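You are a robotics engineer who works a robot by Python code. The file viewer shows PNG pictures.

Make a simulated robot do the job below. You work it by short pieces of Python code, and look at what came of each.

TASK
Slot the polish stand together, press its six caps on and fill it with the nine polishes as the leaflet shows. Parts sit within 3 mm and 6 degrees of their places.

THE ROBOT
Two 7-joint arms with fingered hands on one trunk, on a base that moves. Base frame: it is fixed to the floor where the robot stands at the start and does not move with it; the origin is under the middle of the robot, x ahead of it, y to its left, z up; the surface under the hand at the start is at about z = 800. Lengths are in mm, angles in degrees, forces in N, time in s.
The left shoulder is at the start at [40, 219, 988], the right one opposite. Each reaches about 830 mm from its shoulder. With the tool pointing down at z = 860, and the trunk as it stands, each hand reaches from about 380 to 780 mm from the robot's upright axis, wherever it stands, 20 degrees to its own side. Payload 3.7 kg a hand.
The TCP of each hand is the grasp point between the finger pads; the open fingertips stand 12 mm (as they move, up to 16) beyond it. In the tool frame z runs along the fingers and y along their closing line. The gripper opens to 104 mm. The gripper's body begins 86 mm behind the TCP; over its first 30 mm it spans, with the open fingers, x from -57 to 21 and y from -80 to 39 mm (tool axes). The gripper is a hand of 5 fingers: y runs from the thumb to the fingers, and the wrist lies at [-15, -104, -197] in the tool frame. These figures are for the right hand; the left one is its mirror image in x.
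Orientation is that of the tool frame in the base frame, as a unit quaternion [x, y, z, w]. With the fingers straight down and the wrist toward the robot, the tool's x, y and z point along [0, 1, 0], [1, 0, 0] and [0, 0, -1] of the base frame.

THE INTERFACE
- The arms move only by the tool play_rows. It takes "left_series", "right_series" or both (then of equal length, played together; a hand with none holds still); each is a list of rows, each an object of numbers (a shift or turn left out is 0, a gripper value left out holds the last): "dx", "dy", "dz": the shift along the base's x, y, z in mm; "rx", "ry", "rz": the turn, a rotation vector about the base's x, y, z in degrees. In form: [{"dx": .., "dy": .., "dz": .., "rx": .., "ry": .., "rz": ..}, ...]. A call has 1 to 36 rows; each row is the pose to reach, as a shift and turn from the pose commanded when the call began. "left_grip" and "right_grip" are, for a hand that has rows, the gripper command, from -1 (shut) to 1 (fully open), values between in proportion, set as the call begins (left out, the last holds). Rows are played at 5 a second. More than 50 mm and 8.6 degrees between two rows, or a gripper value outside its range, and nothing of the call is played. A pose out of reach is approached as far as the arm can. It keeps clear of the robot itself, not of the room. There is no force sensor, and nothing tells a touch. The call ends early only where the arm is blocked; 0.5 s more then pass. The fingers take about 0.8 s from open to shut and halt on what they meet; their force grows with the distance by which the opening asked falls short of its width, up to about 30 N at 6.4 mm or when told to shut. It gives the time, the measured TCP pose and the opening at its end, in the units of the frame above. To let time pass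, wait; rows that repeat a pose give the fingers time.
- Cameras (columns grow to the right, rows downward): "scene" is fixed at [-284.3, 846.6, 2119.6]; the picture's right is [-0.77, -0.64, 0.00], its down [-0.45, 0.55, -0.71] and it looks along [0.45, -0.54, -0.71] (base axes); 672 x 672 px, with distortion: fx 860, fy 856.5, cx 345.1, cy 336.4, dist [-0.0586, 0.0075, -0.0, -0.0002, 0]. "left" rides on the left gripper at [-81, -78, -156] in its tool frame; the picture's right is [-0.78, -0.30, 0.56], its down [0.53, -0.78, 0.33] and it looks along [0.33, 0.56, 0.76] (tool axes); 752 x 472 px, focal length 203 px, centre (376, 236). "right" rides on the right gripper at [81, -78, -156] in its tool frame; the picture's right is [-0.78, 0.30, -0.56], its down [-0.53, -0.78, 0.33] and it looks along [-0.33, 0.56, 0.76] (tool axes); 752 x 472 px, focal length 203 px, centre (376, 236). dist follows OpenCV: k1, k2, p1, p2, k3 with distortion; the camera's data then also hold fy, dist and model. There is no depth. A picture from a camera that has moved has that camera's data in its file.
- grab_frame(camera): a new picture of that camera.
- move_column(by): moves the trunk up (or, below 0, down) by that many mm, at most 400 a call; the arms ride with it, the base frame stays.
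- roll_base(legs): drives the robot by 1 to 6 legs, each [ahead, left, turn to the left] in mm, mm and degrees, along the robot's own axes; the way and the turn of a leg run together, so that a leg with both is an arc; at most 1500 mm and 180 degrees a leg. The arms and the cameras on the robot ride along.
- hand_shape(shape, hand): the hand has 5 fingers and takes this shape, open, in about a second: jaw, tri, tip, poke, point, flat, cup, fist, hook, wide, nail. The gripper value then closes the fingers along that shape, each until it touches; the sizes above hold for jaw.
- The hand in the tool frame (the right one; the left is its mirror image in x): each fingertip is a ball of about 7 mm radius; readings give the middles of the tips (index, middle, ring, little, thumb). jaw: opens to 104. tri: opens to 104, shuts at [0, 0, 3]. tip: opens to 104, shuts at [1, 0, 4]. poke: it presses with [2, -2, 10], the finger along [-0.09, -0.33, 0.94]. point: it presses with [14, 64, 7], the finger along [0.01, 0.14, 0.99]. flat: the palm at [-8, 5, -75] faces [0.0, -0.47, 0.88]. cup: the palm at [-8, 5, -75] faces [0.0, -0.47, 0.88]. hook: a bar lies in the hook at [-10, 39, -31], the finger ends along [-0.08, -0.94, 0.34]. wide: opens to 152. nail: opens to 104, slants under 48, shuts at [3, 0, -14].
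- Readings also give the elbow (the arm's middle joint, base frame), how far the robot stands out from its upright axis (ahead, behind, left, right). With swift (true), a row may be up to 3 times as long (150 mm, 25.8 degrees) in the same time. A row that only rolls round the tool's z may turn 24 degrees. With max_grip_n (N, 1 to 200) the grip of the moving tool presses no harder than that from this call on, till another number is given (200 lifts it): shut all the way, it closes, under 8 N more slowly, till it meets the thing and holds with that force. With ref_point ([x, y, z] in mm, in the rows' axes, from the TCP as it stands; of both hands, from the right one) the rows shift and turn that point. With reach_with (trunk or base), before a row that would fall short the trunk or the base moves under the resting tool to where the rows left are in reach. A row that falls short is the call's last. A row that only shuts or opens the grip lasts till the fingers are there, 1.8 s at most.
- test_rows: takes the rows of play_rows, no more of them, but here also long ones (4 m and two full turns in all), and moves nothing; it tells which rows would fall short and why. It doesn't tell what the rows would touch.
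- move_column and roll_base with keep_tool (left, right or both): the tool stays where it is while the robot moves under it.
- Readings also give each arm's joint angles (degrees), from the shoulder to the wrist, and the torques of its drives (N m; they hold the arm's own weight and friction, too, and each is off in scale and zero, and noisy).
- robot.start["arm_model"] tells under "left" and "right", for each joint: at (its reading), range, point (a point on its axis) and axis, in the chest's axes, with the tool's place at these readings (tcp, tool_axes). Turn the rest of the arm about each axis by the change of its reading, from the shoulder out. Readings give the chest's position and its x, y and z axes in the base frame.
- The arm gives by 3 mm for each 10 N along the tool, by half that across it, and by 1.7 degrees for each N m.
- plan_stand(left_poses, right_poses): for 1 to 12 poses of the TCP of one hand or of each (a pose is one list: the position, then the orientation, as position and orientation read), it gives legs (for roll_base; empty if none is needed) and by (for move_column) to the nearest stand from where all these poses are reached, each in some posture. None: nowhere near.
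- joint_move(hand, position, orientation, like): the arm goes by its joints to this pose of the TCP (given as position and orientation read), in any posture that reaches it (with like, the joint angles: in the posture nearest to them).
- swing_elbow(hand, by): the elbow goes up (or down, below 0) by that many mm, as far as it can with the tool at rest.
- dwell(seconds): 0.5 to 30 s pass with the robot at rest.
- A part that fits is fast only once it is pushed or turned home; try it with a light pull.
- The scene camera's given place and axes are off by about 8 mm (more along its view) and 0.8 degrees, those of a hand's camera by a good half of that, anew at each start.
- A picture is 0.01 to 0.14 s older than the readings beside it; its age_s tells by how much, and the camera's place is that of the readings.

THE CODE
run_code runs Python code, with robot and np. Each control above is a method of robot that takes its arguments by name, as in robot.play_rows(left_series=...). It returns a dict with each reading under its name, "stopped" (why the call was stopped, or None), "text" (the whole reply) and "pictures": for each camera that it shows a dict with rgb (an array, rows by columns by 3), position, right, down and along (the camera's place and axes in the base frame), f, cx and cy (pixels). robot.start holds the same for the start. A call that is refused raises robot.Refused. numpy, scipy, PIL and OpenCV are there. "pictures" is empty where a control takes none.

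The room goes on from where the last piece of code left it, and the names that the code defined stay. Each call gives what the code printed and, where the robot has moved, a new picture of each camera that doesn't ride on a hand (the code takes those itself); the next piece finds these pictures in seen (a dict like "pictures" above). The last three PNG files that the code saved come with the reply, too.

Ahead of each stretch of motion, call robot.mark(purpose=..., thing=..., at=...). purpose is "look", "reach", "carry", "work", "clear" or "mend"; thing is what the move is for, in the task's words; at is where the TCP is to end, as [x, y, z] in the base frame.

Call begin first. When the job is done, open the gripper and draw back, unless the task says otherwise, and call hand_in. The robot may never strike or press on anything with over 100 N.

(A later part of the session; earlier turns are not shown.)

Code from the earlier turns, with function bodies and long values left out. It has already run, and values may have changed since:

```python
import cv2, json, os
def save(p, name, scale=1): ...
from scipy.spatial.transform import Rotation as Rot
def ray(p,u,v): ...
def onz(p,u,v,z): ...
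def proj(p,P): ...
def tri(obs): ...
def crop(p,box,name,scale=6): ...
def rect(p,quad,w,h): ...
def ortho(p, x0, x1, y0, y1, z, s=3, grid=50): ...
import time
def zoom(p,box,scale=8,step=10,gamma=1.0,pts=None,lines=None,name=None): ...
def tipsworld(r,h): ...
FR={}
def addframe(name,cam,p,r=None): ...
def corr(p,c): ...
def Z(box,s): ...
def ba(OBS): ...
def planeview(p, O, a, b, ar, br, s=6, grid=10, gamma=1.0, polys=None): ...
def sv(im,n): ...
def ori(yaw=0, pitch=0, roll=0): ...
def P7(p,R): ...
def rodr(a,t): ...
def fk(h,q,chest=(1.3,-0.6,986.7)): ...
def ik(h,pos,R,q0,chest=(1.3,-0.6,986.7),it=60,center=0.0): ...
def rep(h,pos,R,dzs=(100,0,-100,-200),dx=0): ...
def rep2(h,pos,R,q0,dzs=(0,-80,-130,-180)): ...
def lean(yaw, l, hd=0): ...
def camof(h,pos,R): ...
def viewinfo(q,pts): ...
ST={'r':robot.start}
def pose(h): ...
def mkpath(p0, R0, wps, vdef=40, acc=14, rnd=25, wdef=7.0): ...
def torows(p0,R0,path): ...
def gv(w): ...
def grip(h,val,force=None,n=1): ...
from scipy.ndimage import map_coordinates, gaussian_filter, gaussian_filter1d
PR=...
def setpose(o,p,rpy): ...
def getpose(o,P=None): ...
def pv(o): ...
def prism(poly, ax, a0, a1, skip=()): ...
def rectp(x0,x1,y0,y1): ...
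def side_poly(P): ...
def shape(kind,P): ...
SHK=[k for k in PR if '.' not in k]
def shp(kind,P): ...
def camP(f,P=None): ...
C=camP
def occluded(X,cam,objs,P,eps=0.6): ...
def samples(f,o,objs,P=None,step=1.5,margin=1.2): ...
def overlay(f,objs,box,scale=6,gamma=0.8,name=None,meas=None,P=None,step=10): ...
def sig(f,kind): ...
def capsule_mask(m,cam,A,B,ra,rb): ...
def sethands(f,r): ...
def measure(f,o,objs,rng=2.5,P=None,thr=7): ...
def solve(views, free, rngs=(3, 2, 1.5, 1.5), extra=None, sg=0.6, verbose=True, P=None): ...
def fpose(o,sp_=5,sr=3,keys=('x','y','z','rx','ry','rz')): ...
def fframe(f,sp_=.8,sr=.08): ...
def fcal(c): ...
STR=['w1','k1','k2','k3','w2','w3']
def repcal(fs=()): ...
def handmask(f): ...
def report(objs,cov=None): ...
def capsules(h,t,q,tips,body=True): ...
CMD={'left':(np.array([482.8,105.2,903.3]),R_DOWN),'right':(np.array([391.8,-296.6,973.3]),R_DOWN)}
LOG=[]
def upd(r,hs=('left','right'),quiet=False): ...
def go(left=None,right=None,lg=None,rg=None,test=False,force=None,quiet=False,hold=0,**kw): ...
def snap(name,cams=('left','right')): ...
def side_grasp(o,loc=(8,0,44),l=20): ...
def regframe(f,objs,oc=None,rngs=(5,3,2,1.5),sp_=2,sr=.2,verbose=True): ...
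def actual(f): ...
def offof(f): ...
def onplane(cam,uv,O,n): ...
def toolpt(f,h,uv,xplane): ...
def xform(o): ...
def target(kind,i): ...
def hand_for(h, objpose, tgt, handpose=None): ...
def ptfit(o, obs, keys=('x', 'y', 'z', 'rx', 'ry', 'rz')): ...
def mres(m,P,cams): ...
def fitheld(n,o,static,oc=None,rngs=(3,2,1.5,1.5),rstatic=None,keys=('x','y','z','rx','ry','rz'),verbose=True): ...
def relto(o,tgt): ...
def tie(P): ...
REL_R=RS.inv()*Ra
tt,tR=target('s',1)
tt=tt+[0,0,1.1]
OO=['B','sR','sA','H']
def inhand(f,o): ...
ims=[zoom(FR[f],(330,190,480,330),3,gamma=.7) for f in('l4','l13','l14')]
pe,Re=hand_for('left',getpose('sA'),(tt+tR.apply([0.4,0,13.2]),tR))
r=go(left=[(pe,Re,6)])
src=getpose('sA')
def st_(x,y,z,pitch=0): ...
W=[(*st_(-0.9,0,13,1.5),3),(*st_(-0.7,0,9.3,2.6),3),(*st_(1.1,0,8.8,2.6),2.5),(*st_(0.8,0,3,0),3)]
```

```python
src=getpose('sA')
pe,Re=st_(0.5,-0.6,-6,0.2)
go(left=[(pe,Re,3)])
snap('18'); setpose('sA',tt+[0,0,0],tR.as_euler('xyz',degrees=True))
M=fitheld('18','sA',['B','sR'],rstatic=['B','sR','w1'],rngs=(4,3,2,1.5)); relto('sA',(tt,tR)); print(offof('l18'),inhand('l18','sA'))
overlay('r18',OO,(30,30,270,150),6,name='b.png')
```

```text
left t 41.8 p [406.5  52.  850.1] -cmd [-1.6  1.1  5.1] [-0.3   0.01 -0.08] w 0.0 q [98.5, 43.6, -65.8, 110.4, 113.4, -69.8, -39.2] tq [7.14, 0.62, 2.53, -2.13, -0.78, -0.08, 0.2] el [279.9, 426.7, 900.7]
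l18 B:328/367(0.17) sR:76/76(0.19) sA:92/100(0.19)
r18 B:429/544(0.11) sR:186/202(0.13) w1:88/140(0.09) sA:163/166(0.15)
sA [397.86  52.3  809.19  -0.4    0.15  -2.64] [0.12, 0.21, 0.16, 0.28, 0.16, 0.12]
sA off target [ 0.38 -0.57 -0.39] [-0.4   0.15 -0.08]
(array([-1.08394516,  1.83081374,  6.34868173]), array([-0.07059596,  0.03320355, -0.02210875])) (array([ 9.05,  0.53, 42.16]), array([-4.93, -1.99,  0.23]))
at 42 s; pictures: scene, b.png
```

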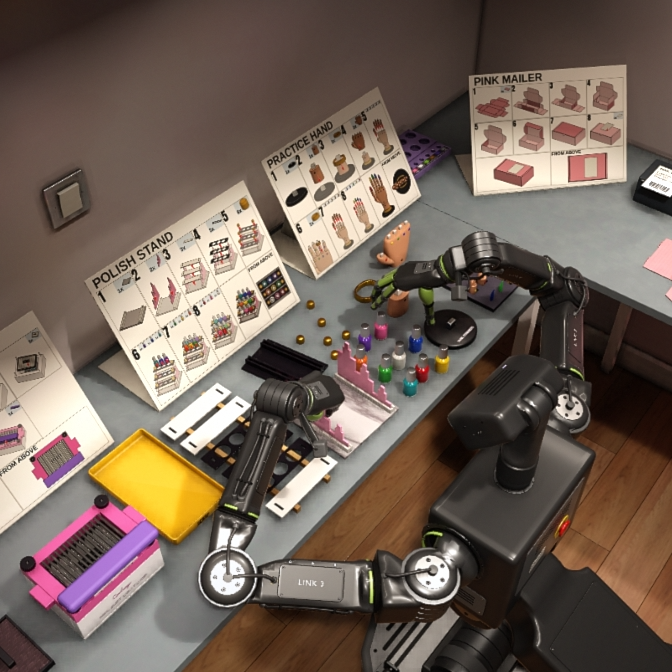

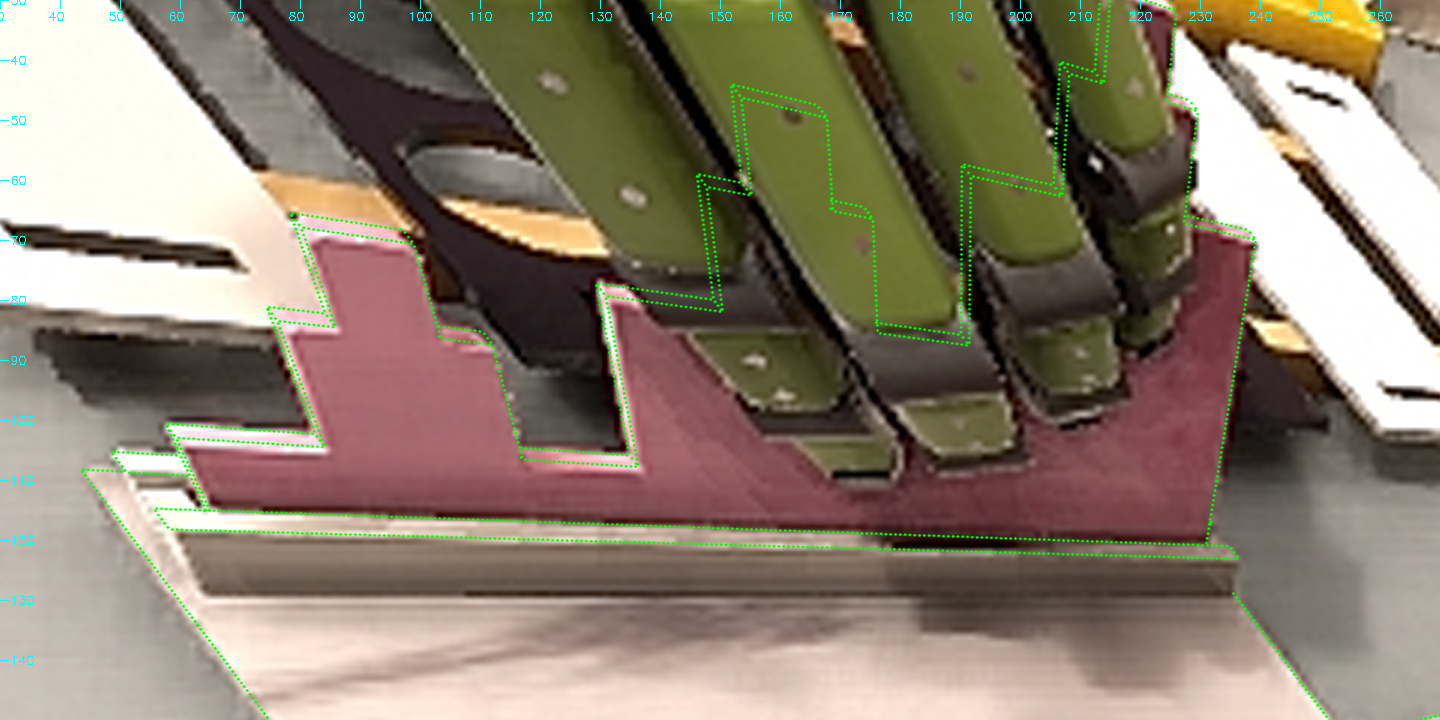

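```python
for f in FR:
    if f[0]=='r' and 'cmd' in FR[f] and 'fr.%s.0'%f in PR: a=offof(f); print(f,a[0].round(1),a[1].round(2))
for f in FR:
    if f[0]=='l' and 'cmd' in FR[f] and 'fr.%s.0'%f in PR: a=offof(f); print(f,FR[f]['cmd']['left'][0].round(1),a[0].round(1),a[1].round(2),(FR[f]['tcp']-FR[f]['cmd']['left'][0]).round(1))
qp=None
for h,t_,c,p,q,tq in LOG:
    if h=='left':
        pf=fk('left',q,(1.3,-0.6,855.))[0]; print(t_,'fk-cmd',(pf-c).round(1),'tcp-cmd',(p-c).round(1),'dq',None if qp is None else np.round(np.subtract(q,qp),1),tq); qp=q
```

```text
r2 [-0.6  1.  -1.3] [ 0.12 -0.01  0.13]
r3 [-0.6  1.2 -0.7] [ 0.12 -0.    0.12]
r4 [-0.9  1.3 -0.7] [ 0.12 -0.03  0.08]
r5 [-0.9  1.3 -0.3] [ 0.06 -0.01  0.1 ]
r6 [-1.2  1.4 -0.1] [ 0.07 -0.01  0.1 ]
r7 [-0.7  1.3 -0.2] [0.04 0.03 0.12]
r8 [-1.   0.  -0.8] [0.01 0.08 0.1 ]
r9 [-2.1  2.1  1.7] [0.03 0.06 0.08]
r10 [-2.4  2.2  1.6] [0.04 0.04 0.06]
r11 [-0.3  0.4  0.8] [0.11 0.02 0.02]
r12 [0.4 0.7 0.5] [0.13 0.06 0.05]
r13 [0.4 0.7 0.5] [0.17 0.1  0.04]
r14 [ 0.   3.6 -1.7] [0.07 0.17 0.12]
r15 [-0.   3.6 -1.8] [0.1  0.15 0.12]
r16 [-0.2  2.4 -0.9] [ 0.13  0.32 -0.03]
r17 [-0.4  2.8 -0.7] [0.09 0.3  0.14]
r18 [-0.   2.8 -0.4] [0.1  0.05 0.12]
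l2 [558.8 -57.3 906.1] [2.3 2.3 1.4] [ 0.07 -0.12  0.14] [1.7 2.4 0.9]
l3a [577.  -63.2 847.5] [0.3 1.1 0.6] [ 0.19 -0.06  0.05] [0.6 0.3 0.4]
l3 [398.3 -77.3 879. ] [-1.7  1.3  0. ] [ 0.16 -0.22  0.06] [-1.4  1.7 -0.9]
l4 [400.4 -77.7 867.1] [ 1.2  1.  -0.5] [-0.1   0.08  0.2 ] [0.9 0.5 0.1]
l5 [399.6 -76.5 857.5] [-2.7  1.8  2.6] [ 0.06  0.34 -0.16] [-1.2  0.5  3.3]
l6 [400.9 -76.3 853.5] [-0.9  2.7  3. ] [-0.22  0.39  0.  ] [-0.1  1.3  2.3]
l7 [400.1 -76.1 861.8] [-1.4  1.8 -0.7] [ 0.14  0.37 -0.01] [-0.6  0.4  0.2]
l8 [399.8 -76.  852.8] [-2.   2.9  2.1] [ 0.05  0.2  -0.01] [-0.3  1.6  2.6]
l9 [400.4 -77.6 844.8] [-0.8  2.3  5.3] [-0.49 -0.11  0.13] [-0.4  1.1  5.2]
l10 [400.4 -77.9 841.8] [-0.8  3.1  8.5] [-0.36 -0.25  0.49] [-1.1  2.4  8.4]
l11 [400.4 -77.  853.8] [-1.7  1.8  0.6] [0.08 0.17 0.09] [-0.6  0.8  1. ]
l12 [560.2 -10.  900.3] [-0.4 -0.7 -1.8] [-0.14  0.34 -0.02] [-0.1 -0.2 -1.4]
l13 [407.1  51.2 869. ] [-1.  -0.3 -1.8] [ 0.24 -0.08  0.04] [-0.9  0.4 -0.9]
l14 [406.5  52.8 865.2] [-0.   2.1  0.9] [ 0.32 -0.05  0.11] [-0.8  1.1  1. ]
l15 [406.5  52.8 865.2] [-0.1  2.   0.9] [ 0.32 -0.04  0.12] [-0.8  1.1  1. ]
l16 [407.   51.4 864.6] [-2.7  1.6  1.3] [ 0.5   0.05 -0.17] [-2.4  0.7  1.8]
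l17 [408.9  50.8 853.9] [-1.8  1.8 -0.1] [ 0.28  0.16 -0.03] [-2.4  1.8 -0.1]
l18 [408.1  50.9 845. ] [-1.1  1.8  6.3] [-0.07  0.03 -0.02] [-1.6  1.1  5.1]
3.9 fk-cmd [-1.5  0.6 -0.8] tcp-cmd [ 0.3 -0.7 -0.4] dq None [13.05, 1.13, 5.2, -1.46, -0.94, 0.46, 0.25]
8.7 fk-cmd [0.3 4.6 1.5] tcp-cmd [1.7 2.4 0.9] dq [   2.4  -20.5   -2.8  -42.3   25.3   29.7 -105.6] [14.99, 1.48, 4.84, 0.26, -0.03, 0.78, 0.29]
9.8 fk-cmd [-0.2  2.2  1.1] tcp-cmd [0.6 0.3 0.4] dq [-6.6  0.1 -1.5  2.  -3.3  4.6 -1.8] [15.92, 1.16, 5.59, 0.0, -0.03, 0.92, 0.29]
11.5 fk-cmd [-0.1  2.3  1. ] tcp-cmd [0.8 0.7 0.8] dq [ 0.   0.   0.  -0.1  0.1  0.  -0.1] [15.24, 1.13, 5.59, 0.41, 0.11, 0.9, 0.32]
14.1 fk-cmd [-2.8  3.   2.3] tcp-cmd [-1.4  1.7 -0.9] dq [ 3.3  8.1  0.6 42.5  0.6 -3.5 39.2] [12.53, 1.69, 6.4, -2.56, -0.66, 0.98, 0.21]
15.8 fk-cmd [-1.3  2.2  2.7] tcp-cmd [0.9 0.5 0.1] dq [ -4.   -0.7   2.1  -4.3   6.2  -0.4 -16.2] [12.63, 0.7, 6.58, -2.0, -0.25, 0.87, 0.23]
16.9 fk-cmd [-2.   1.9  4.4] tcp-cmd [-1.2  0.5  3.3] dq [-0.7  0.5 -0.6  1.7 -1.1  0.5  1. ] [12.54, 0.94, 5.83, -1.93, -0.29, 0.75, 0.25]
17.9 fk-cmd [-0.8  2.4  5.2] tcp-cmd [-0.1  1.3  2.3] dq [-0.5  0.2 -0.1  0.  -0.3  0.2 -0.3] [11.64, 1.5, 4.44, -1.47, -0.22, 0.24, 0.23]
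19.0 fk-cmd [-1.5  2.3  1.9] tcp-cmd [-0.6  0.4  0.2] dq [ 0.9  0.3 -0.1  1.9 -1.7  0.3  0.6] [13.29, 2.05, 6.73, -1.75, -0.81, 0.96, 0.17]
20.0 fk-cmd [-1.1  2.2  4.8] tcp-cmd [-0.3  1.6  2.6] dq [-0.8  0.3 -0.3  0.8 -0.6  0.5  0.1] [11.7, 2.98, 5.4, -2.17, -1.01, 0.45, 0.13]
20.9 fk-cmd [-0.6  3.4  8.5] tcp-cmd [-0.4  1.1  5.2] dq [-0.2 -0.1 -0.5  0.1 -0.5  0.   0. ] [8.62, 2.02, 1.48, -1.17, -0.44, -0.55, 0.28]
21.5 fk-cmd [-1.2  2.3 10.6] tcp-cmd [-1.1  2.4  8.4] dq [-0.1 -0.1 -0.1  0.3 -0.4  0.2  0.3] [6.36, 0.88, -0.96, -0.76, 0.33, -1.05, 0.4]
22.8 fk-cmd [-1.2  3.1  3.5] tcp-cmd [-0.6  0.8  1. ] dq [ 0.6 -0.2  0.4 -0.9  0.9 -0.8 -0.3] [12.96, 1.64, 6.59, -2.47, -0.87, 0.68, 0.15]
23.8 fk-cmd [-0.9  2.3  6.5] tcp-cmd [-2.2 -0.   3.6] dq [-0.5  0.1 -0.2  0.5 -0.6  0.5  0.2] [10.74, 0.63, 3.36, -1.6, -0.13, -0.13, 0.22]
25.1 fk-cmd [-0.9  2.4  2.7] tcp-cmd [0.3 1.6 0.6] dq [-0.3  0.  -0.3  0.2 -0.2  0.  -0.2] [12.36, 1.09, 6.18, -2.12, -0.39, 0.84, 0.31]
28.0 fk-cmd [-0.7  1.8 -2.6] tcp-cmd [-0.1 -0.2 -1.4] dq [  6.2  -2.8   2.7 -40.2   1.8  -5.4 -25.2] [15.67, 1.66, 4.99, -0.12, -0.01, 0.85, 0.33]
29.3 fk-cmd [-2.8  2.  -1.3] tcp-cmd [-1.7  0.4 -0. ] dq [-6.2  1.7 -0.9  3.5 -2.4  3.6 -1.6] [15.01, 1.56, 5.66, 0.74, 0.04, 0.91, 0.32]
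31.0 fk-cmd [-3.1  1.7 -1.2] tcp-cmd [-1.8  0.7  0.1] dq [0.  0.  0.  0.  0.1 0.  0. ] [15.61, 0.31, 5.64, 0.18, -0.01, 0.76, 0.28]
33.9 fk-cmd [-1.9  1.3  0.9] tcp-cmd [-0.9  0.4 -0.9] dq [-3.3 18.8  8.  40.8 13.5 -5.7 17.9] [12.17, 1.31, 5.74, -1.74, -0.21, 0.91, 0.3]
35.0 fk-cmd [-1.4  1.6 -3.1] tcp-cmd [-1.   0.6 -0.9] dq [ 13.    7.6 -19.1   0.5   9.9  13.8  -4.7] [11.21, 0.91, 6.58, -3.08, -0.14, 0.8, 0.26]
36.9 fk-cmd [-1.2  1.8 -1.9] tcp-cmd [-0.8  1.1  1. ] dq [-3.7  1.1  2.4 -1.5  3.9  0.4 -5.8] [12.3, 0.06, 5.92, -2.39, -0.06, 0.9, 0.27]
38.4 fk-cmd [-2.9  2.   2.2] tcp-cmd [-2.4  0.7  1.8] dq [ 2.   2.  -2.   2.8 -1.2  4.1  3.6] [10.83, -0.04, 6.66, -2.88, -0.17, 0.93, 0.22]
40.8 fk-cmd [-2.3  1.1  2.1] tcp-cmd [-2.4  1.8 -0.1] dq [-1.1  0.2 -0.5  1.2 -1.9  1.1  0.5] [10.52, 1.36, 6.2, -3.11, -0.73, 1.37, 0.11]
41.8 fk-cmd [-1.6  1.8  6. ] tcp-cmd [-1.6  1.1  5.1] dq [-1.1  1.2  0.3  2.  -1.4  1.7 -0.3] [7.14, 0.62, 2.53, -2.13, -0.78, -0.08, 0.2]
at 42 s; pictures: none, as the robot has not moved
```

```python
robot.mark(purpose='clear',thing='left side of the polish stand',at=[406,52,955])
p0,R0=CMD['left']
go(left=[(p0+[0,0,4.5],R0)],lg=gv(24))
t,R=getpose('w1'); gR=ori(PR['w1.rz']); gp=t+np.array([0,0,1.7]); 
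W=[(p0+[-4,0,112],R0,28),((385,120,960),lean(-55,10,0)),(gp+[0,0,95],gR)]
go(left=W,test=True)
go(left=W,rnd=16)
robot.mark(purpose='reach',thing='front white shelf',at=gp.round(0).tolist())
r=upd(robot.hand_shape(shape='tip',hand='left'),('left',)); print(r['left_fingertips'])
r=go(left=[(gp+[-1,-1,22],gR,25)],lg=gv(44)); print(r['left_fingertips'])
snap('19')
setpose('sL',tt+[0.3,-0.5,0],tR.as_euler('xyz',degrees=True))
OO=['B','sR','sL']+STR
fr={**fpose('sR',keys=('x','y','rx','rz')),**fpose('sL',keys=('x','y','z','rx','ry','rz')),**fpose('B',keys=('x','y','rz')),**fframe('l19',1.5,.15),**fframe('r19',1.5,.15)}
M,cov=solve({'l19':(OO,OO),'r19':(OO+['H'],OO)},fr,rngs=(4,3,2,1.5)); report(['B','sR','sL'],cov); relto('sR',target('s',-1)); relto('sL',target('s',1)); print(offof('l19'))
overlay('l19',OO,(290,0,752,472),3,name='a.png'); overlay('r19',OO,(0,0,400,270),4,name='b.png')
```

```text
left t 42.5 p [409.   52.3 849.7] -cmd [0.9 1.4 0.2] [-0.02  0.19 -0.16] w 6.9 q [98.6, 43.4, -65.8, 110.0, 113.4, -70.1, -39.3] tq [11.25, -0.15, 6.15, -3.06, -0.22, 1.06, 0.18] el [279.0, 423.7, 899.3]
21 rows: every row is in reach
left fingertips at the last pose, as now bent (base frame): [[355.0, 167.0, 910.0], [353.0, 185.0, 910.0], [352.0, 202.0, 913.0], [352.0, 217.0, 926.0], [330.0, 173.0, 911.0]]
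left t 47.2 p [342.1 173.9 913.7] -cmd [-1.6  1.1 -0. ] [-0.24 -0.08 -0.03] w 26.4 q [133.8, 52.7, -80.1, 123.8, 102.1, -99.8, 72.3] tq [7.51, -2.72, 4.07, -4.98, -0.93, 0.22, 0.32] el [185.9, 459.7, 1004.3]
left t 48.1 p [342.  173.8 913.9] -cmd [-1.7  1.   0.2] [-0.24 -0.08 -0.19] w 99.3 q [133.8, 52.6, -80.1, 123.8, 102.1, -99.8, 72.2] tq [7.05, -3.13, 3.64, -4.81, -1.02, 0.3, 0.24] el [185.9, 459.7, 1004.3]
[[-0.5, 57.7, 1.7], [9.0, -3.9, -44.2], [25.0, -7.1, -52.3], [36.4, -8.2, -57.9], [0.0, -58.9, 1.8]]
left t 50.0 p [341.3 171.4 841.7] -cmd [-1.4 -0.4  1. ] [-0.24 -0.08 -0.19] w 42.4 q [126.3, 56.2, -83.1, 135.5, 94.3, -94.2, 79.0] tq [7.07, -2.12, 4.23, -4.84, -1.1, 0.27, 0.23] el [194.1, 471.3, 974.1]
[[-0.5, 29.3, 3.9], [8.8, -4.1, -47.6], [24.8, -7.3, -56.5], [36.5, -8.5, -61.9], [0.3, -29.1, 3.0]]
l19 B:671/681(0.09) sR:193/198(0.27) sL:236/313(0.30) w1:115/118(0.12) k1:151/176(0.12) k2:106/155(0.22) k3:90/166(0.26) w2:83/143(0.13) w3:73/131(0.07)
r19 B:410/544(0.11) sR:187/203(0.18) sL:296/302(0.17) w1:97/139(0.09) k1:219/275(0.11) k2:163/199(0.16) k3:105/139(0.13) w2:74/130(0.12) w3:76/145(0.10) H:107/113(0.70)
B [394.83 -10.62 808.47   0.     0.    -2.55] [0.12, 0.08, 0.0, 0.0, 0.0, 0.04]
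sR [392.19 -74.22 809.64  -0.07   0.    -2.66] [0.14, 0.12, 0.0, 0.11, 0.0, 0.06]
sL [398.07  52.86 809.79   0.34  -0.25  -2.38] [0.11, 0.11, 0.11, 0.09, 0.08, 0.06]
sR off target [0.19 0.24 1.17] [-0.07  0.   -0.12]
sL off target [ 0.42 -0.33  1.32] [ 0.34 -0.25  0.17]
(array([-0.22086354,  0.87629055,  1.44366718]), array([-0.23548795, -0.08665314, -0.29310832]))
at 50 s; pictures: scene, a.png, b.png
```

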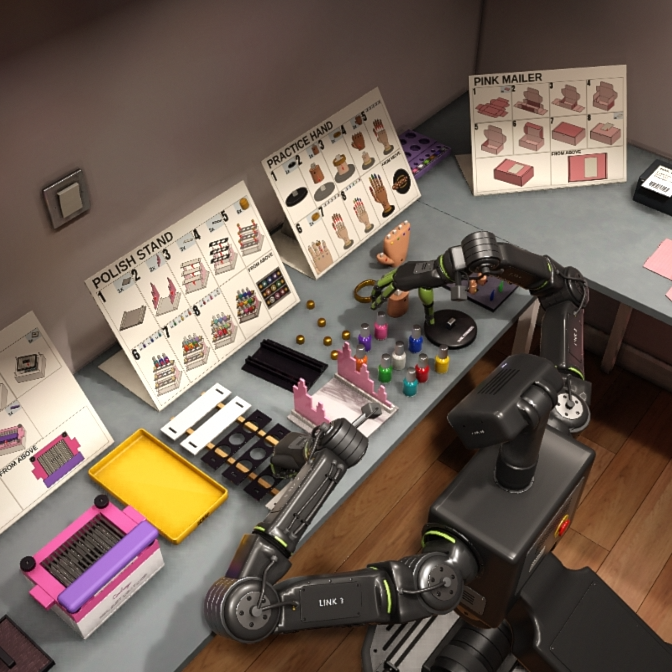

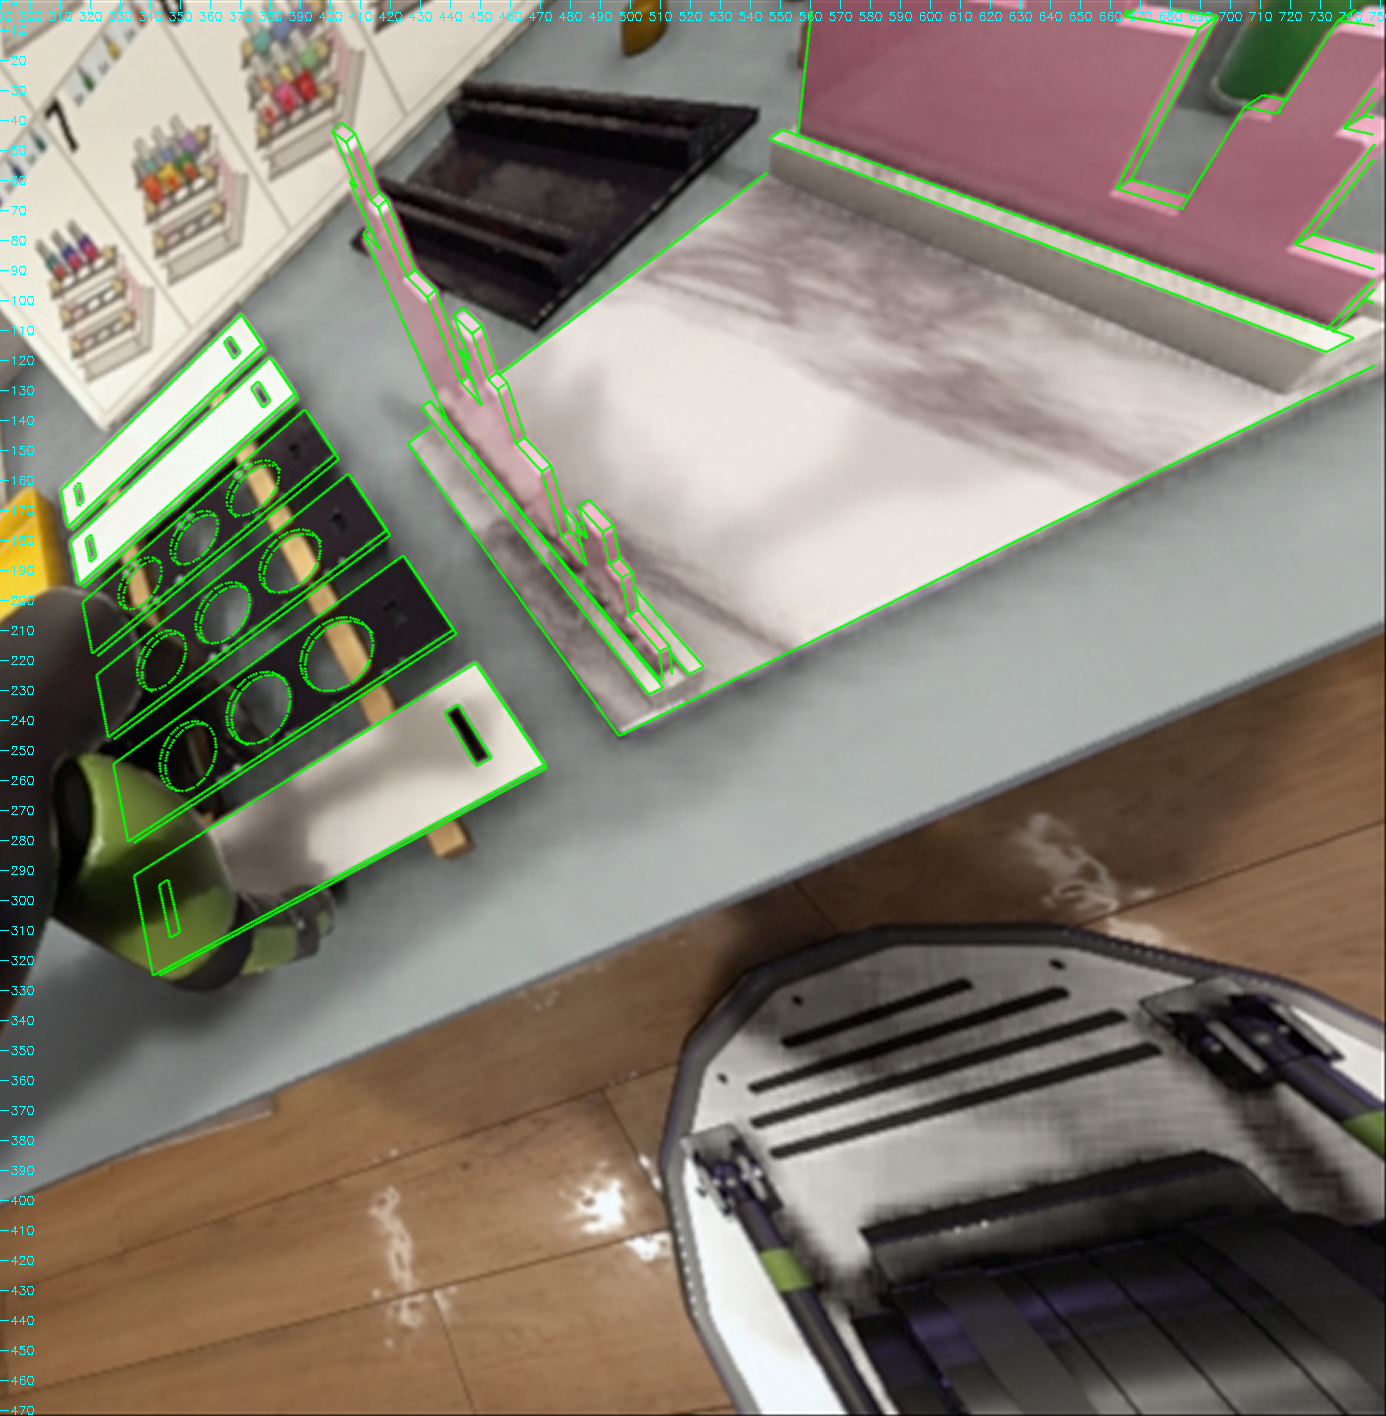

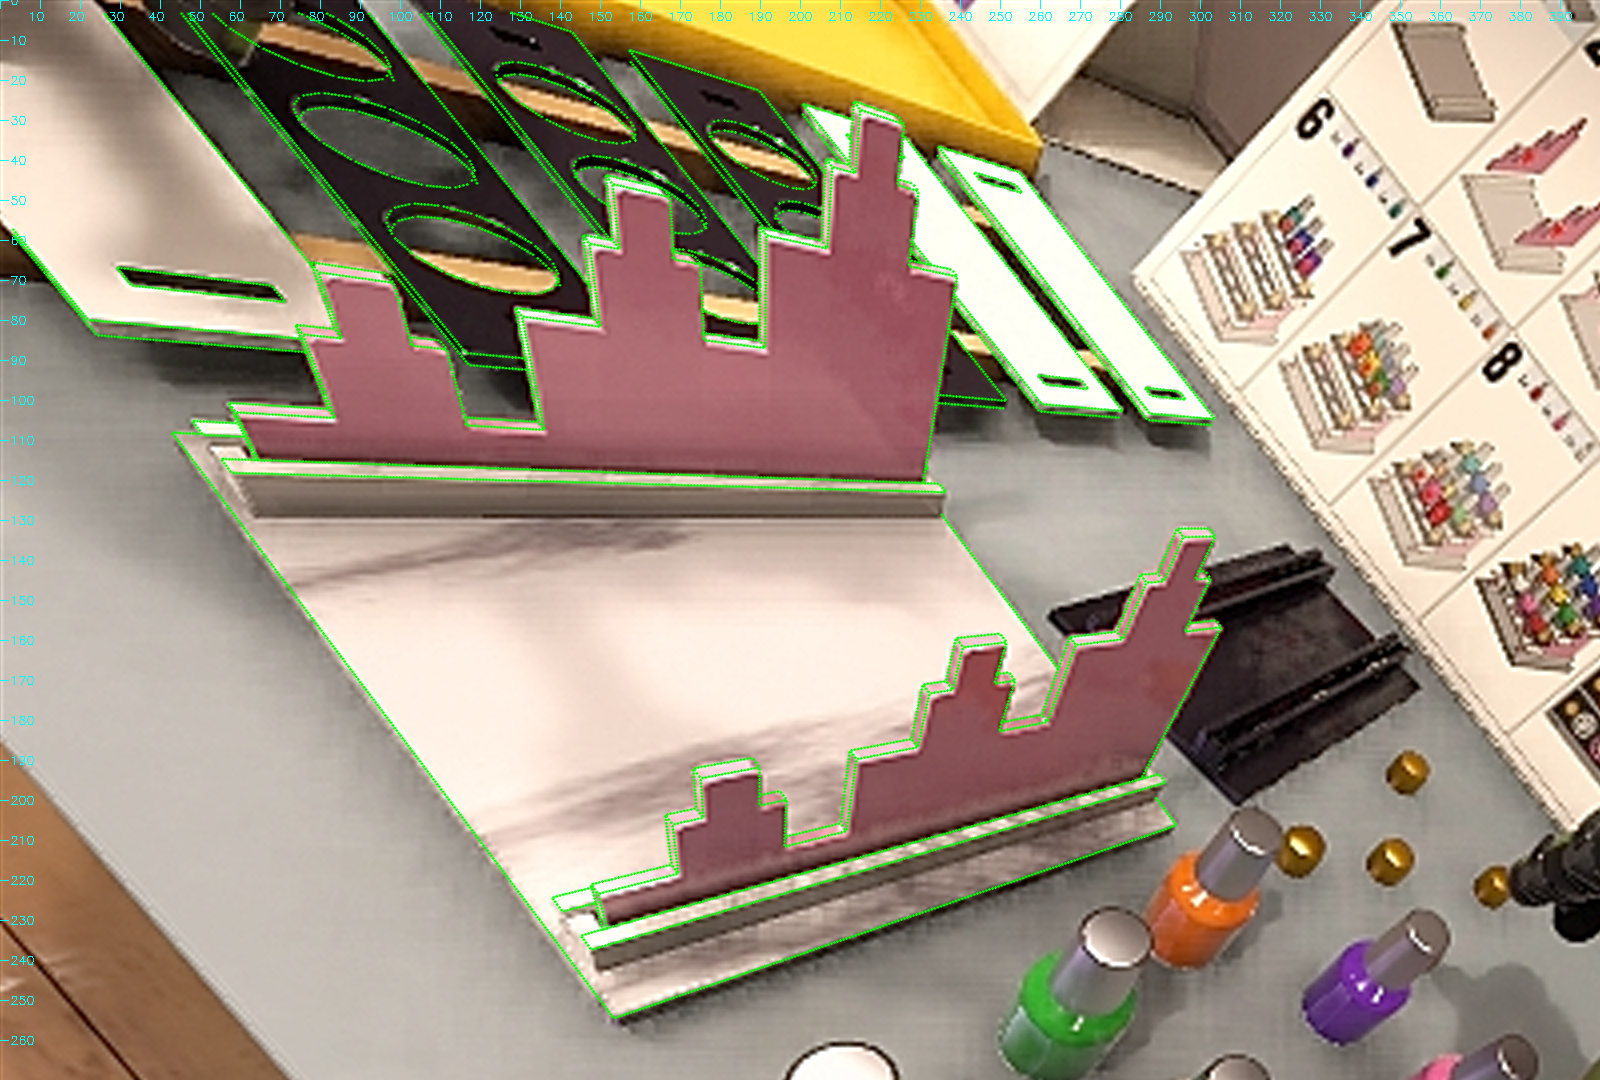

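```python
def profile(f,O,a,b,ar,br,ch=None,n=15):
    cam=C(f); s=np.arange(ar[0],ar[1]+.01,.25); out=0
    for y in np.linspace(br[0],br[1],n):
        uv=proj(cam,np.array(O)+s[:,None]*np.array(a)+y*np.array(b))
        out=out+np.stack([map_coordinates(cam['rgb'][...,c].astype(float),[uv[:,1],uv[:,0]],order=3) for c in range(3)],1)/n
    return s,out
def plot(curves,name,W=900,H=300):
    im=np.full((H*len(curves),W,3),255,np.uint8)
    for k,(lab,s,v) in enumerate(curves):
        X=((s-s[0])/(s[-1]-s[0])*(W-40)+20)
        for x in np.arange(np.ceil(s[0]),s[-1]+.1):
            c=int((x-s[0])/(s[-1]-s[0])*(W-40)+20); cv2.line(im,(c,k*H+15),(c,k*H+H-15),(215,215,215),1); cv2.putText(im,str(int(x)),(c-6,k*H+H-3),0,.35,(0,0,0),1)
        for c,col in enumerate([(255,0,0),(0,160,0),(0,0,255)]):
            cv2.polylines(im,[np.stack([X,k*H+H-18-v[:,c]],1).astype(np.int32)],False,col,1,cv2.LINE_AA)
        cv2.putText(im,lab,(25,k*H+12),0,.45,(0,0,0),1)
    sv(im,name)
cur=[]
t,R=getpose('sL'); ex,ey,ez=R.as_matrix().T
cur.append(('sL tip1 top l19',*profile('l19',t+R.apply([-46,0,56.2]),ey,ex,(-8,8),(-3,3))))
cur.append(('sL tip1 top r19',*profile('r19',t+R.apply([-46,0,56.2]),ey,ex,(-8,8),(-3,3))))
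t,R=getpose('sR'); ex,ey,ez=R.as_matrix().T
cur.append(('sR step1 top l19',*profile('l19',t+R.apply([-30,0,22.5]),ey,ex,(-8,8),(-3,3))))
cur.append(('sR tip1 top r19',*profile('r19',t+R.apply([-46,0,56.2]),ey,ex,(-8,8),(-3,3))))
plot(cur,'a.png')
t,R=getpose('w1'); ex,ey,ez=R.as_matrix().T
cur=[('w1 slotR l19',*profile('l19',t+R.apply([0,-63.9,0]),ey,ex,(-16,8),(-7,7))),('w1 slotR l13',*profile('l13',t+R.apply([0,-63.9,0]),ey,ex,(-16,8),(-7,7))),('w1 slotR l1',*profile('l1',t+R.apply([0,-63.9,0]),ey,ex,(-16,8),(-7,7))),('w1 slotL l1',*profile('l1',t+R.apply([0,63.9,0]),-ey,ex,(-16,8),(-7,7)))]
plot(cur,'b.png')
sv(np.hstack([zoom(FR['l19'],(475,155,535,235),10),zoom(FR['l13'],(465,235,535,315),10)]),'c.png')
```

```text
at 50 s; pictures: a.png, b.png, c.png
```

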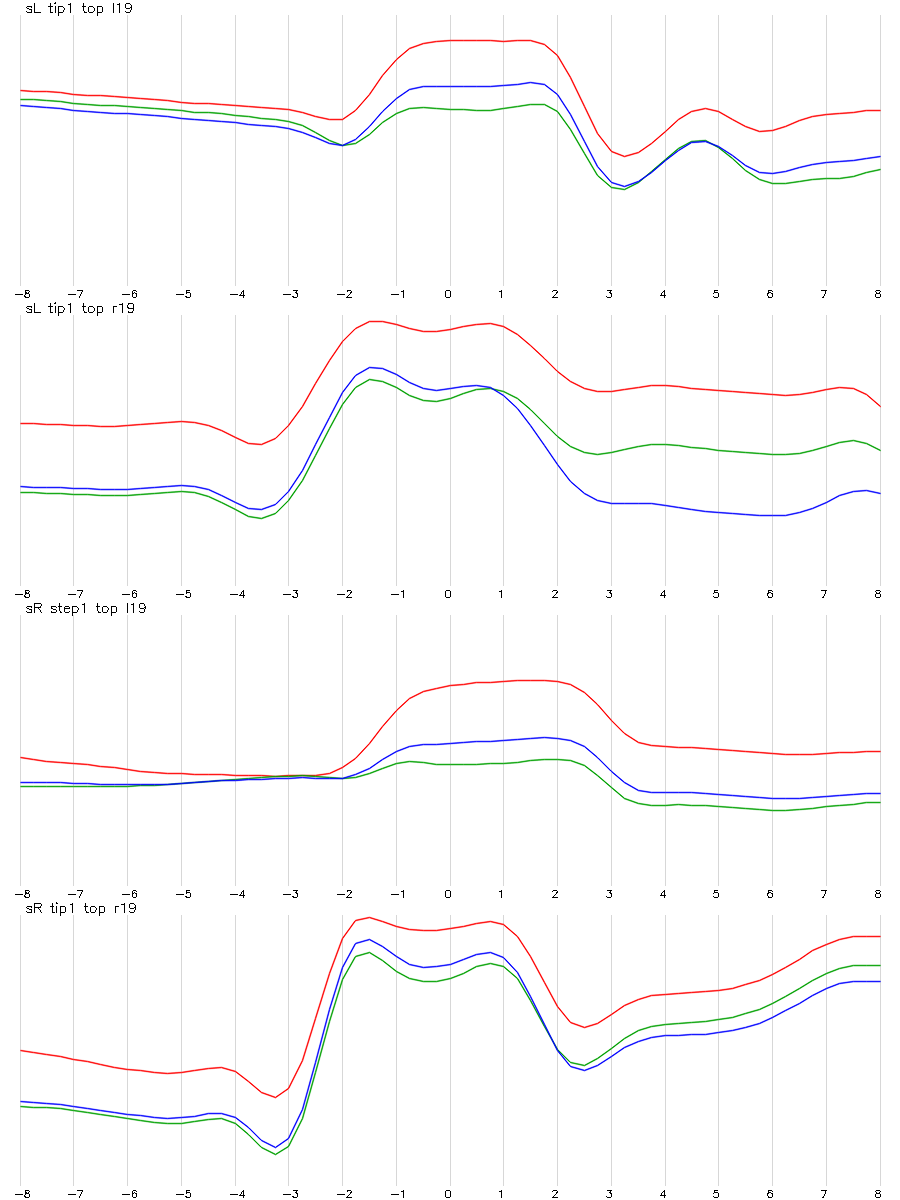

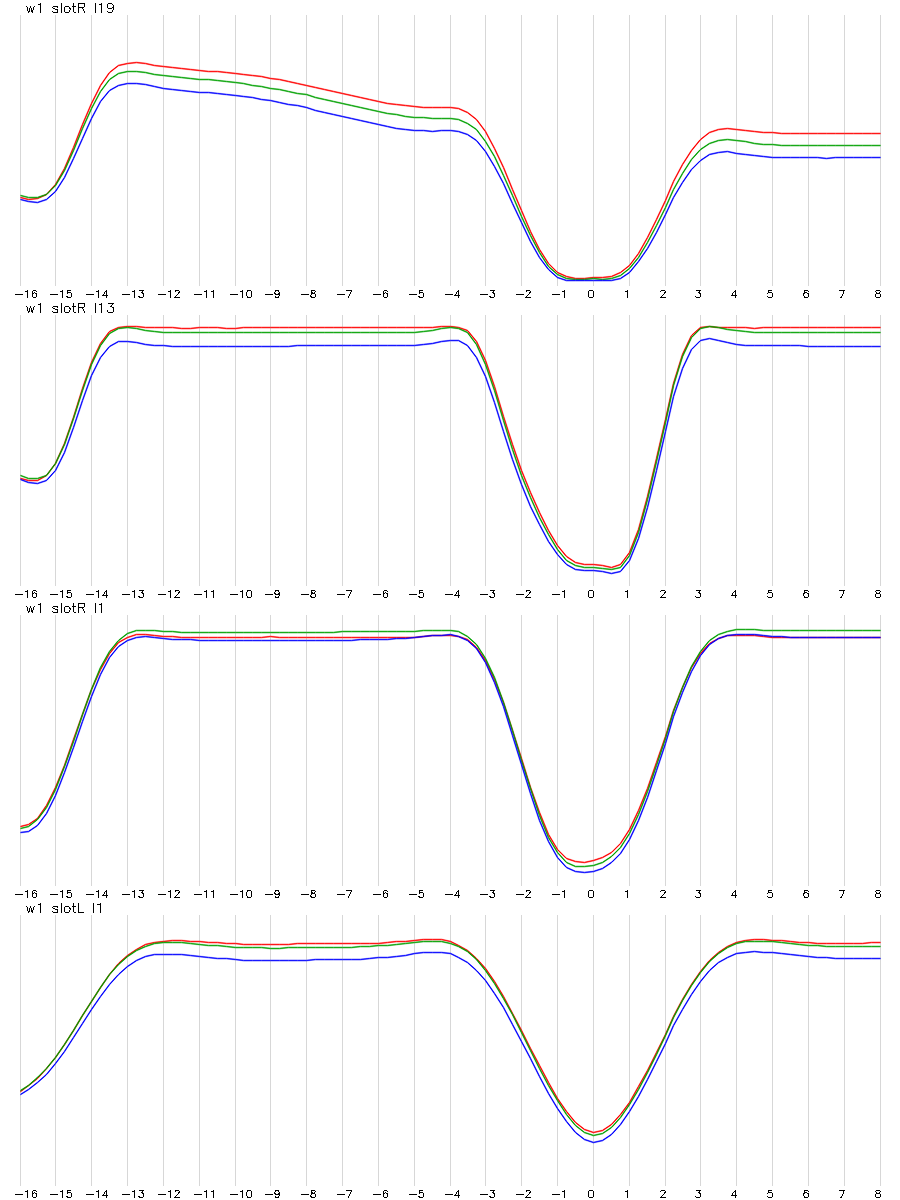

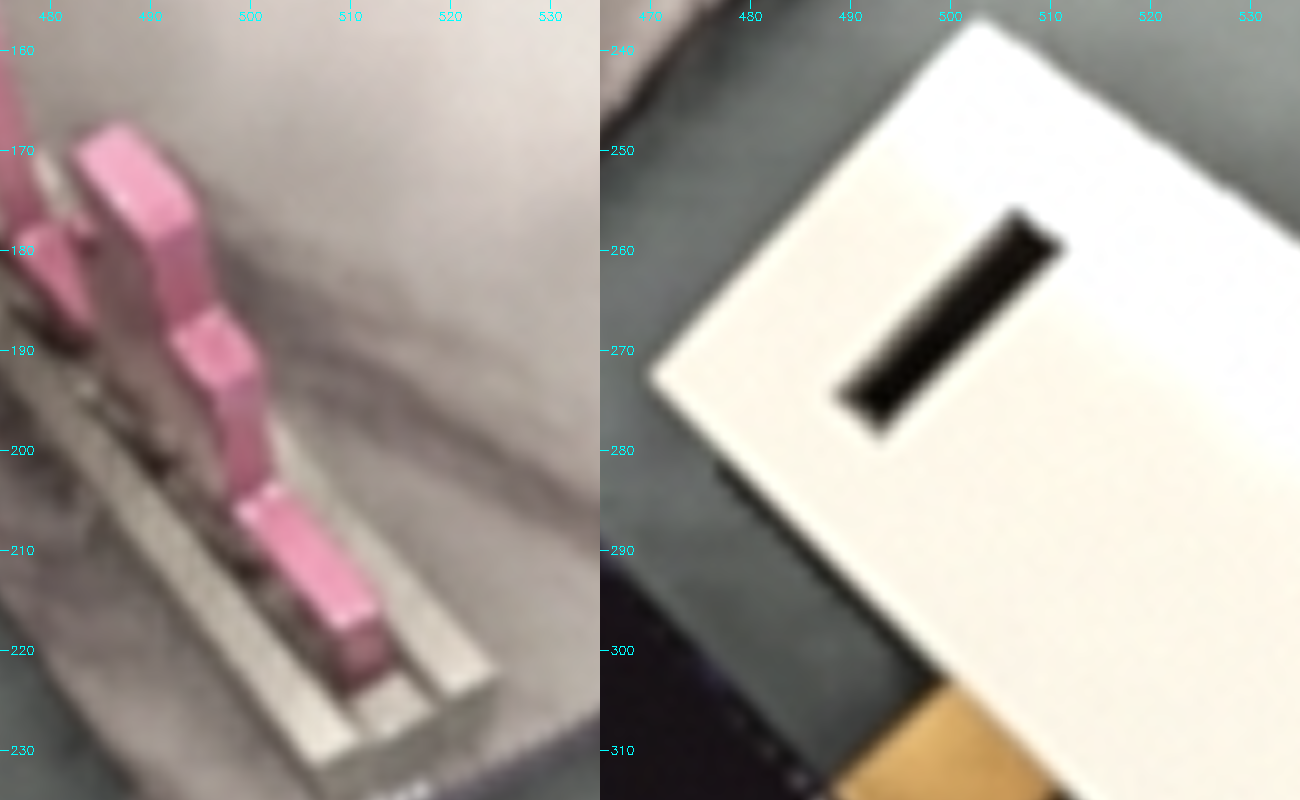

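```python
def edge_search(I,uv,n,sign,rng,thr):
    off=np.arange(-rng-1.5,rng+1.51,.25); tn=np.stack([-n[:,1],n[:,0]],1); pr=0
    for a in(-.7,0,.7):
        q=uv[:,None]+off[None,:,None]*n[:,None]+a*tn[:,None]; pr=pr+map_coordinates(I,[q[...,1],q[...,0]],order=1,mode='nearest')/3
    g=gaussian_filter1d(pr,2.2,axis=1,order=1,mode='nearest')*4*sign
    pk=np.zeros_like(g,bool); pk[:,1:-1]=(g[:,1:-1]>=g[:,2:])&(g[:,1:-1]>g[:,:-2]); pk&=np.abs(off)<=rng
    sc=np.where(pk,g*np.exp(-.5*(off/rng)**2),-1); j=sc.argmax(1); ii=np.arange(len(j)); j=np.clip(j,1,len(off)-2)
    ok=(sc[ii,j]>0)&(g[ii,j]>thr); den=g[ii,j-1]-2*g[ii,j]+g[ii,j+1]; d=off[j]+.25*.5*(g[ii,j-1]-g[ii,j+1])/np.where(np.abs(den)<1e-9,-1,den)
    return ok,d,g[ii,j]
def measure(f,o,objs,rng=2.5,P=None,thr=7):
    s=samples(f,o,objs,P)
    if s is None or len(s['ei'])==0: return None
    kind=o[0]; E=shp(kind,P or PR)[0]; t,R=getpose(o,P); cam=camP(f,P); N=len(s['ei']); cre=np.zeros(N,bool)
    if kind in 'skH': keep=s['sil'].copy()
    else:
        top=E[s['ei'],2,2]>0.9; th=PR['wt'] if kind=='w' else np.where(s['ei']<4,PR['bt'],PR['rh'])[:,None]
        wpx=np.einsum('ij,ij->i',proj(cam,s['X']-th*R.apply([0,0,1.]))-s['uv'],s['n'])
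        keep=top&((wpx<0.4)|(wpx>2.2))
        if kind=='B': keep&=~np.isin(s['ei'],[6,8,14,16])|(wpx<0.4)
    if kind=='s':
        n1,n2=E[s['ei'],2],E[s['ei'],3]
        dn=proj(cam,s['X']+R.apply(n1)*PR['ts'])-s['uv']; w1=np.einsum('ij,ij->i',dn,s['n'])
        w2=np.abs(np.einsum('ij,ij->i',proj(cam,s['X']-R.apply(n2)*8)-s['uv'],s['n']))
        cre=~s['sil']&(np.abs(n1[:,1])>.9)&(n2[:,2]>.9)&(np.abs(w1)>2.0)&(w2>2.0)
        s['n'][cre]*=np.sign(w1[cre])[:,None]; keep|=cre
    keep&=handmask(f)[s['uv'][:,1].round().astype(int),s['uv'][:,0].round().astype(int)]==0
    s={k:v[keep] for k,v in s.items()}; cre=cre[keep]
    if len(s['ei'])==0: return None
    ok,d,g=edge_search(sig(f,kind),s['uv'],s['n'],1 if kind in 'kH' else -1,rng,thr)
    if cre.any(): ok[cre],d[cre],g[cre]=edge_search(sig(f,'w'),s['uv'][cre],s['n'][cre],-1,min(rng,2.5),thr)
    if ok.sum()==0: return None
    pol=np.where(cre,1,0) if kind=='s' else np.full(len(ok),1 if kind in 'wB' else -1)
    v=R.inv().apply(cam['position']-s['X']); a=np.einsum('ij,ij->i',v,E[s['ei'],2]); b=np.einsum('ij,ij->i',v,E[s['ei'],3])
    ins=np.where(s['sil']&(kind in 'sk'),np.abs(2*a*b)/(a*a+b*b+1e-9),0)[:,None]*(E[s['ei'],2]+E[s['ei'],3])/2
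    return dict(f=f,o=o,ei=s['ei'][ok],t=s['t'][ok],n=s['n'][ok],m=(s['uv']+d[:,None]*s['n'])[ok],pol=pol[ok],ins=ins[ok],w=np.clip(g[ok]/20,.4,1),tot=len(ok))
PR['ch_s']=0.3; PR['ch_k']=0.2
def mres(m,P,cams):
    k=m['o'][0]; E=shp(k,P)[0]; t,R=getpose(m['o'],P); X=E[m['ei'],0]+(E[m['ei'],1]-E[m['ei'],0])*m['t'][:,None]-m['ins']*P.get('ch_'+k,0); c=FR[m['f']]['cam']
    return np.einsum('ij,ij->i',proj(cams[m['f']],X@R.as_matrix().T+t)-m['m'],m['n'])+np.where(m['pol']==0,P['bias_s_'+c],m['pol']*P['bias.'+c])
setpose('B0',*np.split(np.array([394.66,-10.95,808.47,0,0,-2.56]),2)); setpose('s1R',(392.23,-74.75,809.4),(0,0,-2.62)); setpose('s1L',(565.24,-7.92,805.6),(0,0,6.17))
PR.update(ts=4.,bias_s_left=.1,bias_s_right=.1); PR['sL.ry']=0.
A0=['B0','H0','s0L','s0R']+STR; A1=['B0','H','s1L','s1R']+STR; A2=['B','sL','sR']+STR
VG={f:(A0,A0) for f in('l0','r0','l1','r1','l2','r2','l3a')}
VG.update({f:(A1,A1) for f in('l12','r12')}); VG.update({f:(A2,A2) for f in('l19','r19')})
oo=['B0','H','s1L','sA4']+STR; VG['l4']=(oo,oo); VG['r4']=(['B0','H','sA4','w1','k1'],oo)
setpose('sA16',(395.94,53.39,823.31),(-.24,.59,-3.09)); oo=['B0','s1R','sA16']+STR; VG['l16']=(oo,oo); VG['r16']=(['B0','s1R','sA16','w1'],oo)
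fg={}
for f in VG: fg.update(fframe(f,1.,.12))
for c in('left','right'): fg.update(fcal(c)); fg['bias_s_'+c]=(0,.3)
for o in ['B','B0','H','H0']+STR: fg.update(fpose(o,keys=('x','y','z','rz')))
for o in ['sL','sR','s0L','s0R','s1L','s1R']: fg.update(fpose(o,keys=('x','y','z','rx','rz')))
for o in ['sA16','sA4']: fg.update(fpose(o))
for k in 'bL bW gs gg rw rh rL sL sp h1 rise pw hs tw ht ts wL wW wsl wsw kL kW hd hp HL HW Ht wt ch_s ch_k'.split(): fg[k]=(None,2)
def tie(P):
    z=np.array([P[o+'.z'] for o in STR]); return np.r_[(z-z.mean())/.05,np.array([P['s1L.z']-P['s0L.z'],P['s0R.z']-P['s0L.z'],P['H0.z']-P['H.z'],P['B.z']-P['B0.z'],P['sR.z']-P['s1R.z'],P['sR.z']-P['sL.z']])/.03]
t0=time.time(); M,cov=solve(VG,fg,extra=tie,rngs=(2,1.5,1.5),verbose=False); print(time.time()-t0)
print({k:round(PR[k],2) for k in SHK+['bias_s_left','bias_s_right','ch_s','ch_k']}); report(A2+['B0','s1R'],cov); repcal(VG)
relto('sR',target('s',-1)); relto('sL',target('s',1))
cur=[]; H1=PR['h1']+PR['ht']
t,R=getpose('sL'); ex,ey,ez=R.as_matrix().T
cur.append(('sL tip1 top l19',*profile('l19',t+R.apply([-46,0,H1]),ey,ex,(-8,8),(-3,3))))
cur.append(('sL tip1 top r19',*profile('r19',t+R.apply([-46,0,H1]),ey,ex,(-8,8),(-3,3))))
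t,R=getpose('sR'); ex,ey,ez=R.as_matrix().T
cur.append(('sR step1 top l19',*profile('l19',t+R.apply([-30,0,PR['h1']]),ey,ex,(-8,8),(-3,3))))
cur.append(('sR tip1 top r19',*profile('r19',t+R.apply([-46,0,H1]),ey,ex,(-8,8),(-3,3))))
plot(cur,'a.png')
```

```text
35.18322014808655
{'zt': 801.0, 'bL': 151.0, 'bW': 162.93, 'bt': 6.0, 'gs': 127.8, 'gg': 6.57, 'rw': 3.67, 'rh': 12.83, 'gl': 140.5, 'eh': 11.0, 'sL': 137.4, 'sp': 45.86, 'h1': 21.66, 'rise': 29.92, 'pw': 19.7, 'hs': 19.72, 'tw': 9.67, 'ht': 33.75, 'ts': 4.21, 'wL': 155.44, 'wW': 39.81, 'wt': 3.87, 'wsl': 20.97, 'wsw': 4.99, 'kL': 155.47, 'kW': 39.78, 'hd': 30.4, 'hp': 37.93, 'HL': 151.68, 'HW': 99.39, 'Ht': 5.11, 'Hs': 56.5, 'Hrh': 8.0, 'rL': 146.53, 'bias_s_left': 0.08, 'bias_s_right': -0.05, 'ch_s': 0.29, 'ch_k': 0.19}
B [394.9  -11.11 808.61   0.     0.    -2.47] [0.47, 0.46, 0.98, 0.0, 0.0, 0.13]
sL [397.82  52.2  810.06  -0.01   0.    -2.64] [0.46, 0.47, 0.98, 0.09, 0.0, 0.14]
sR [392.36 -74.75 810.06  -0.1    0.    -2.62] [0.51, 0.51, 0.98, 0.09, 0.0, 0.13]
w1 [343.49 172.12 817.43   0.     0.    -0.45] [0.57, 0.58, 0.98, 0.0, 0.0, 0.13]
k1 [398.48 171.76 817.5    0.     0.    -0.44] [0.55, 0.57, 0.98, 0.0, 0.0, 0.13]
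k2 [453.4  171.32 817.48   0.     0.    -0.48] [0.56, 0.59, 0.98, 0.0, 0.0, 0.13]
k3 [508.26 170.96 817.47   0.     0.    -0.42] [0.59, 0.63, 0.98, 0.0, 0.0, 0.13]
w2 [563.09 170.53 817.49   0.     0.    -0.43] [0.64, 0.69, 0.98, 0.0, 0.0, 0.14]
w3 [617.94 170.14 817.46   0.     0.    -0.37] [0.72, 0.76, 0.98, 0.0, 0.0, 0.15]
B0 [394.51 -11.32 808.61   0.     0.    -2.52] [0.46, 0.46, 0.98, 0.0, 0.0, 0.12]
s1R [392.16 -75.07 810.07  -0.05   0.    -2.61] [0.5, 0.5, 0.98, 0.1, 0.0, 0.14]
left [-2.28  0.48 -3.41  0.17 -0.38 -0.36] 0.32
right [ 1.    3.16  5.06 -0.08  0.17 -0.19] 0.12
l0 [-0.62  0.36  0.59  0.   -0.02  0.  ]
r0 [-0.12 -0.33 -0.64 -0.07 -0.01 -0.06]
l1 [ 0.16 -0.64 -0.42  0.02  0.04 -0.09]
r1 [ 0.49 -0.28  0.48 -0.06 -0.09  0.07]
l2 [ 0.35 -0.02  0.57 -0.03 -0.1  -0.05]
r2 [-0.53  0.17 -0.08  0.01 -0.04  0.02]
l3a [-0.5   0.67  0.31  0.01 -0.04  0.01]
l12 [-0.13 -0.59 -0.1  -0.03  0.08 -0.02]
r12 [ 0.2  -0.79  0.26  0.02  0.04 -0.06]
l19 [ 0.68  0.75  0.49  0.04 -0.05 -0.04]
r19 [ 1.43 -0.05  0.71 -0.04  0.05  0.07]
l4 [-0.16 -0.1  -0.54 -0.02 -0.03  0.23]
r4 [-0.93  0.39  0.3   0.   -0.05 -0.04]
l16 [ 0.24  0.43 -0.64  0.02  0.14 -0.03]
r16 [-0.45  0.31 -1.56  0.04  0.13  0.02]
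sR off target [0.2  0.21 1.45] [-0.1   0.   -0.15]
sL off target [ 0.18 -0.53  1.45] [-0.01  0.   -0.17]
at 50 s; pictures: a.png
```

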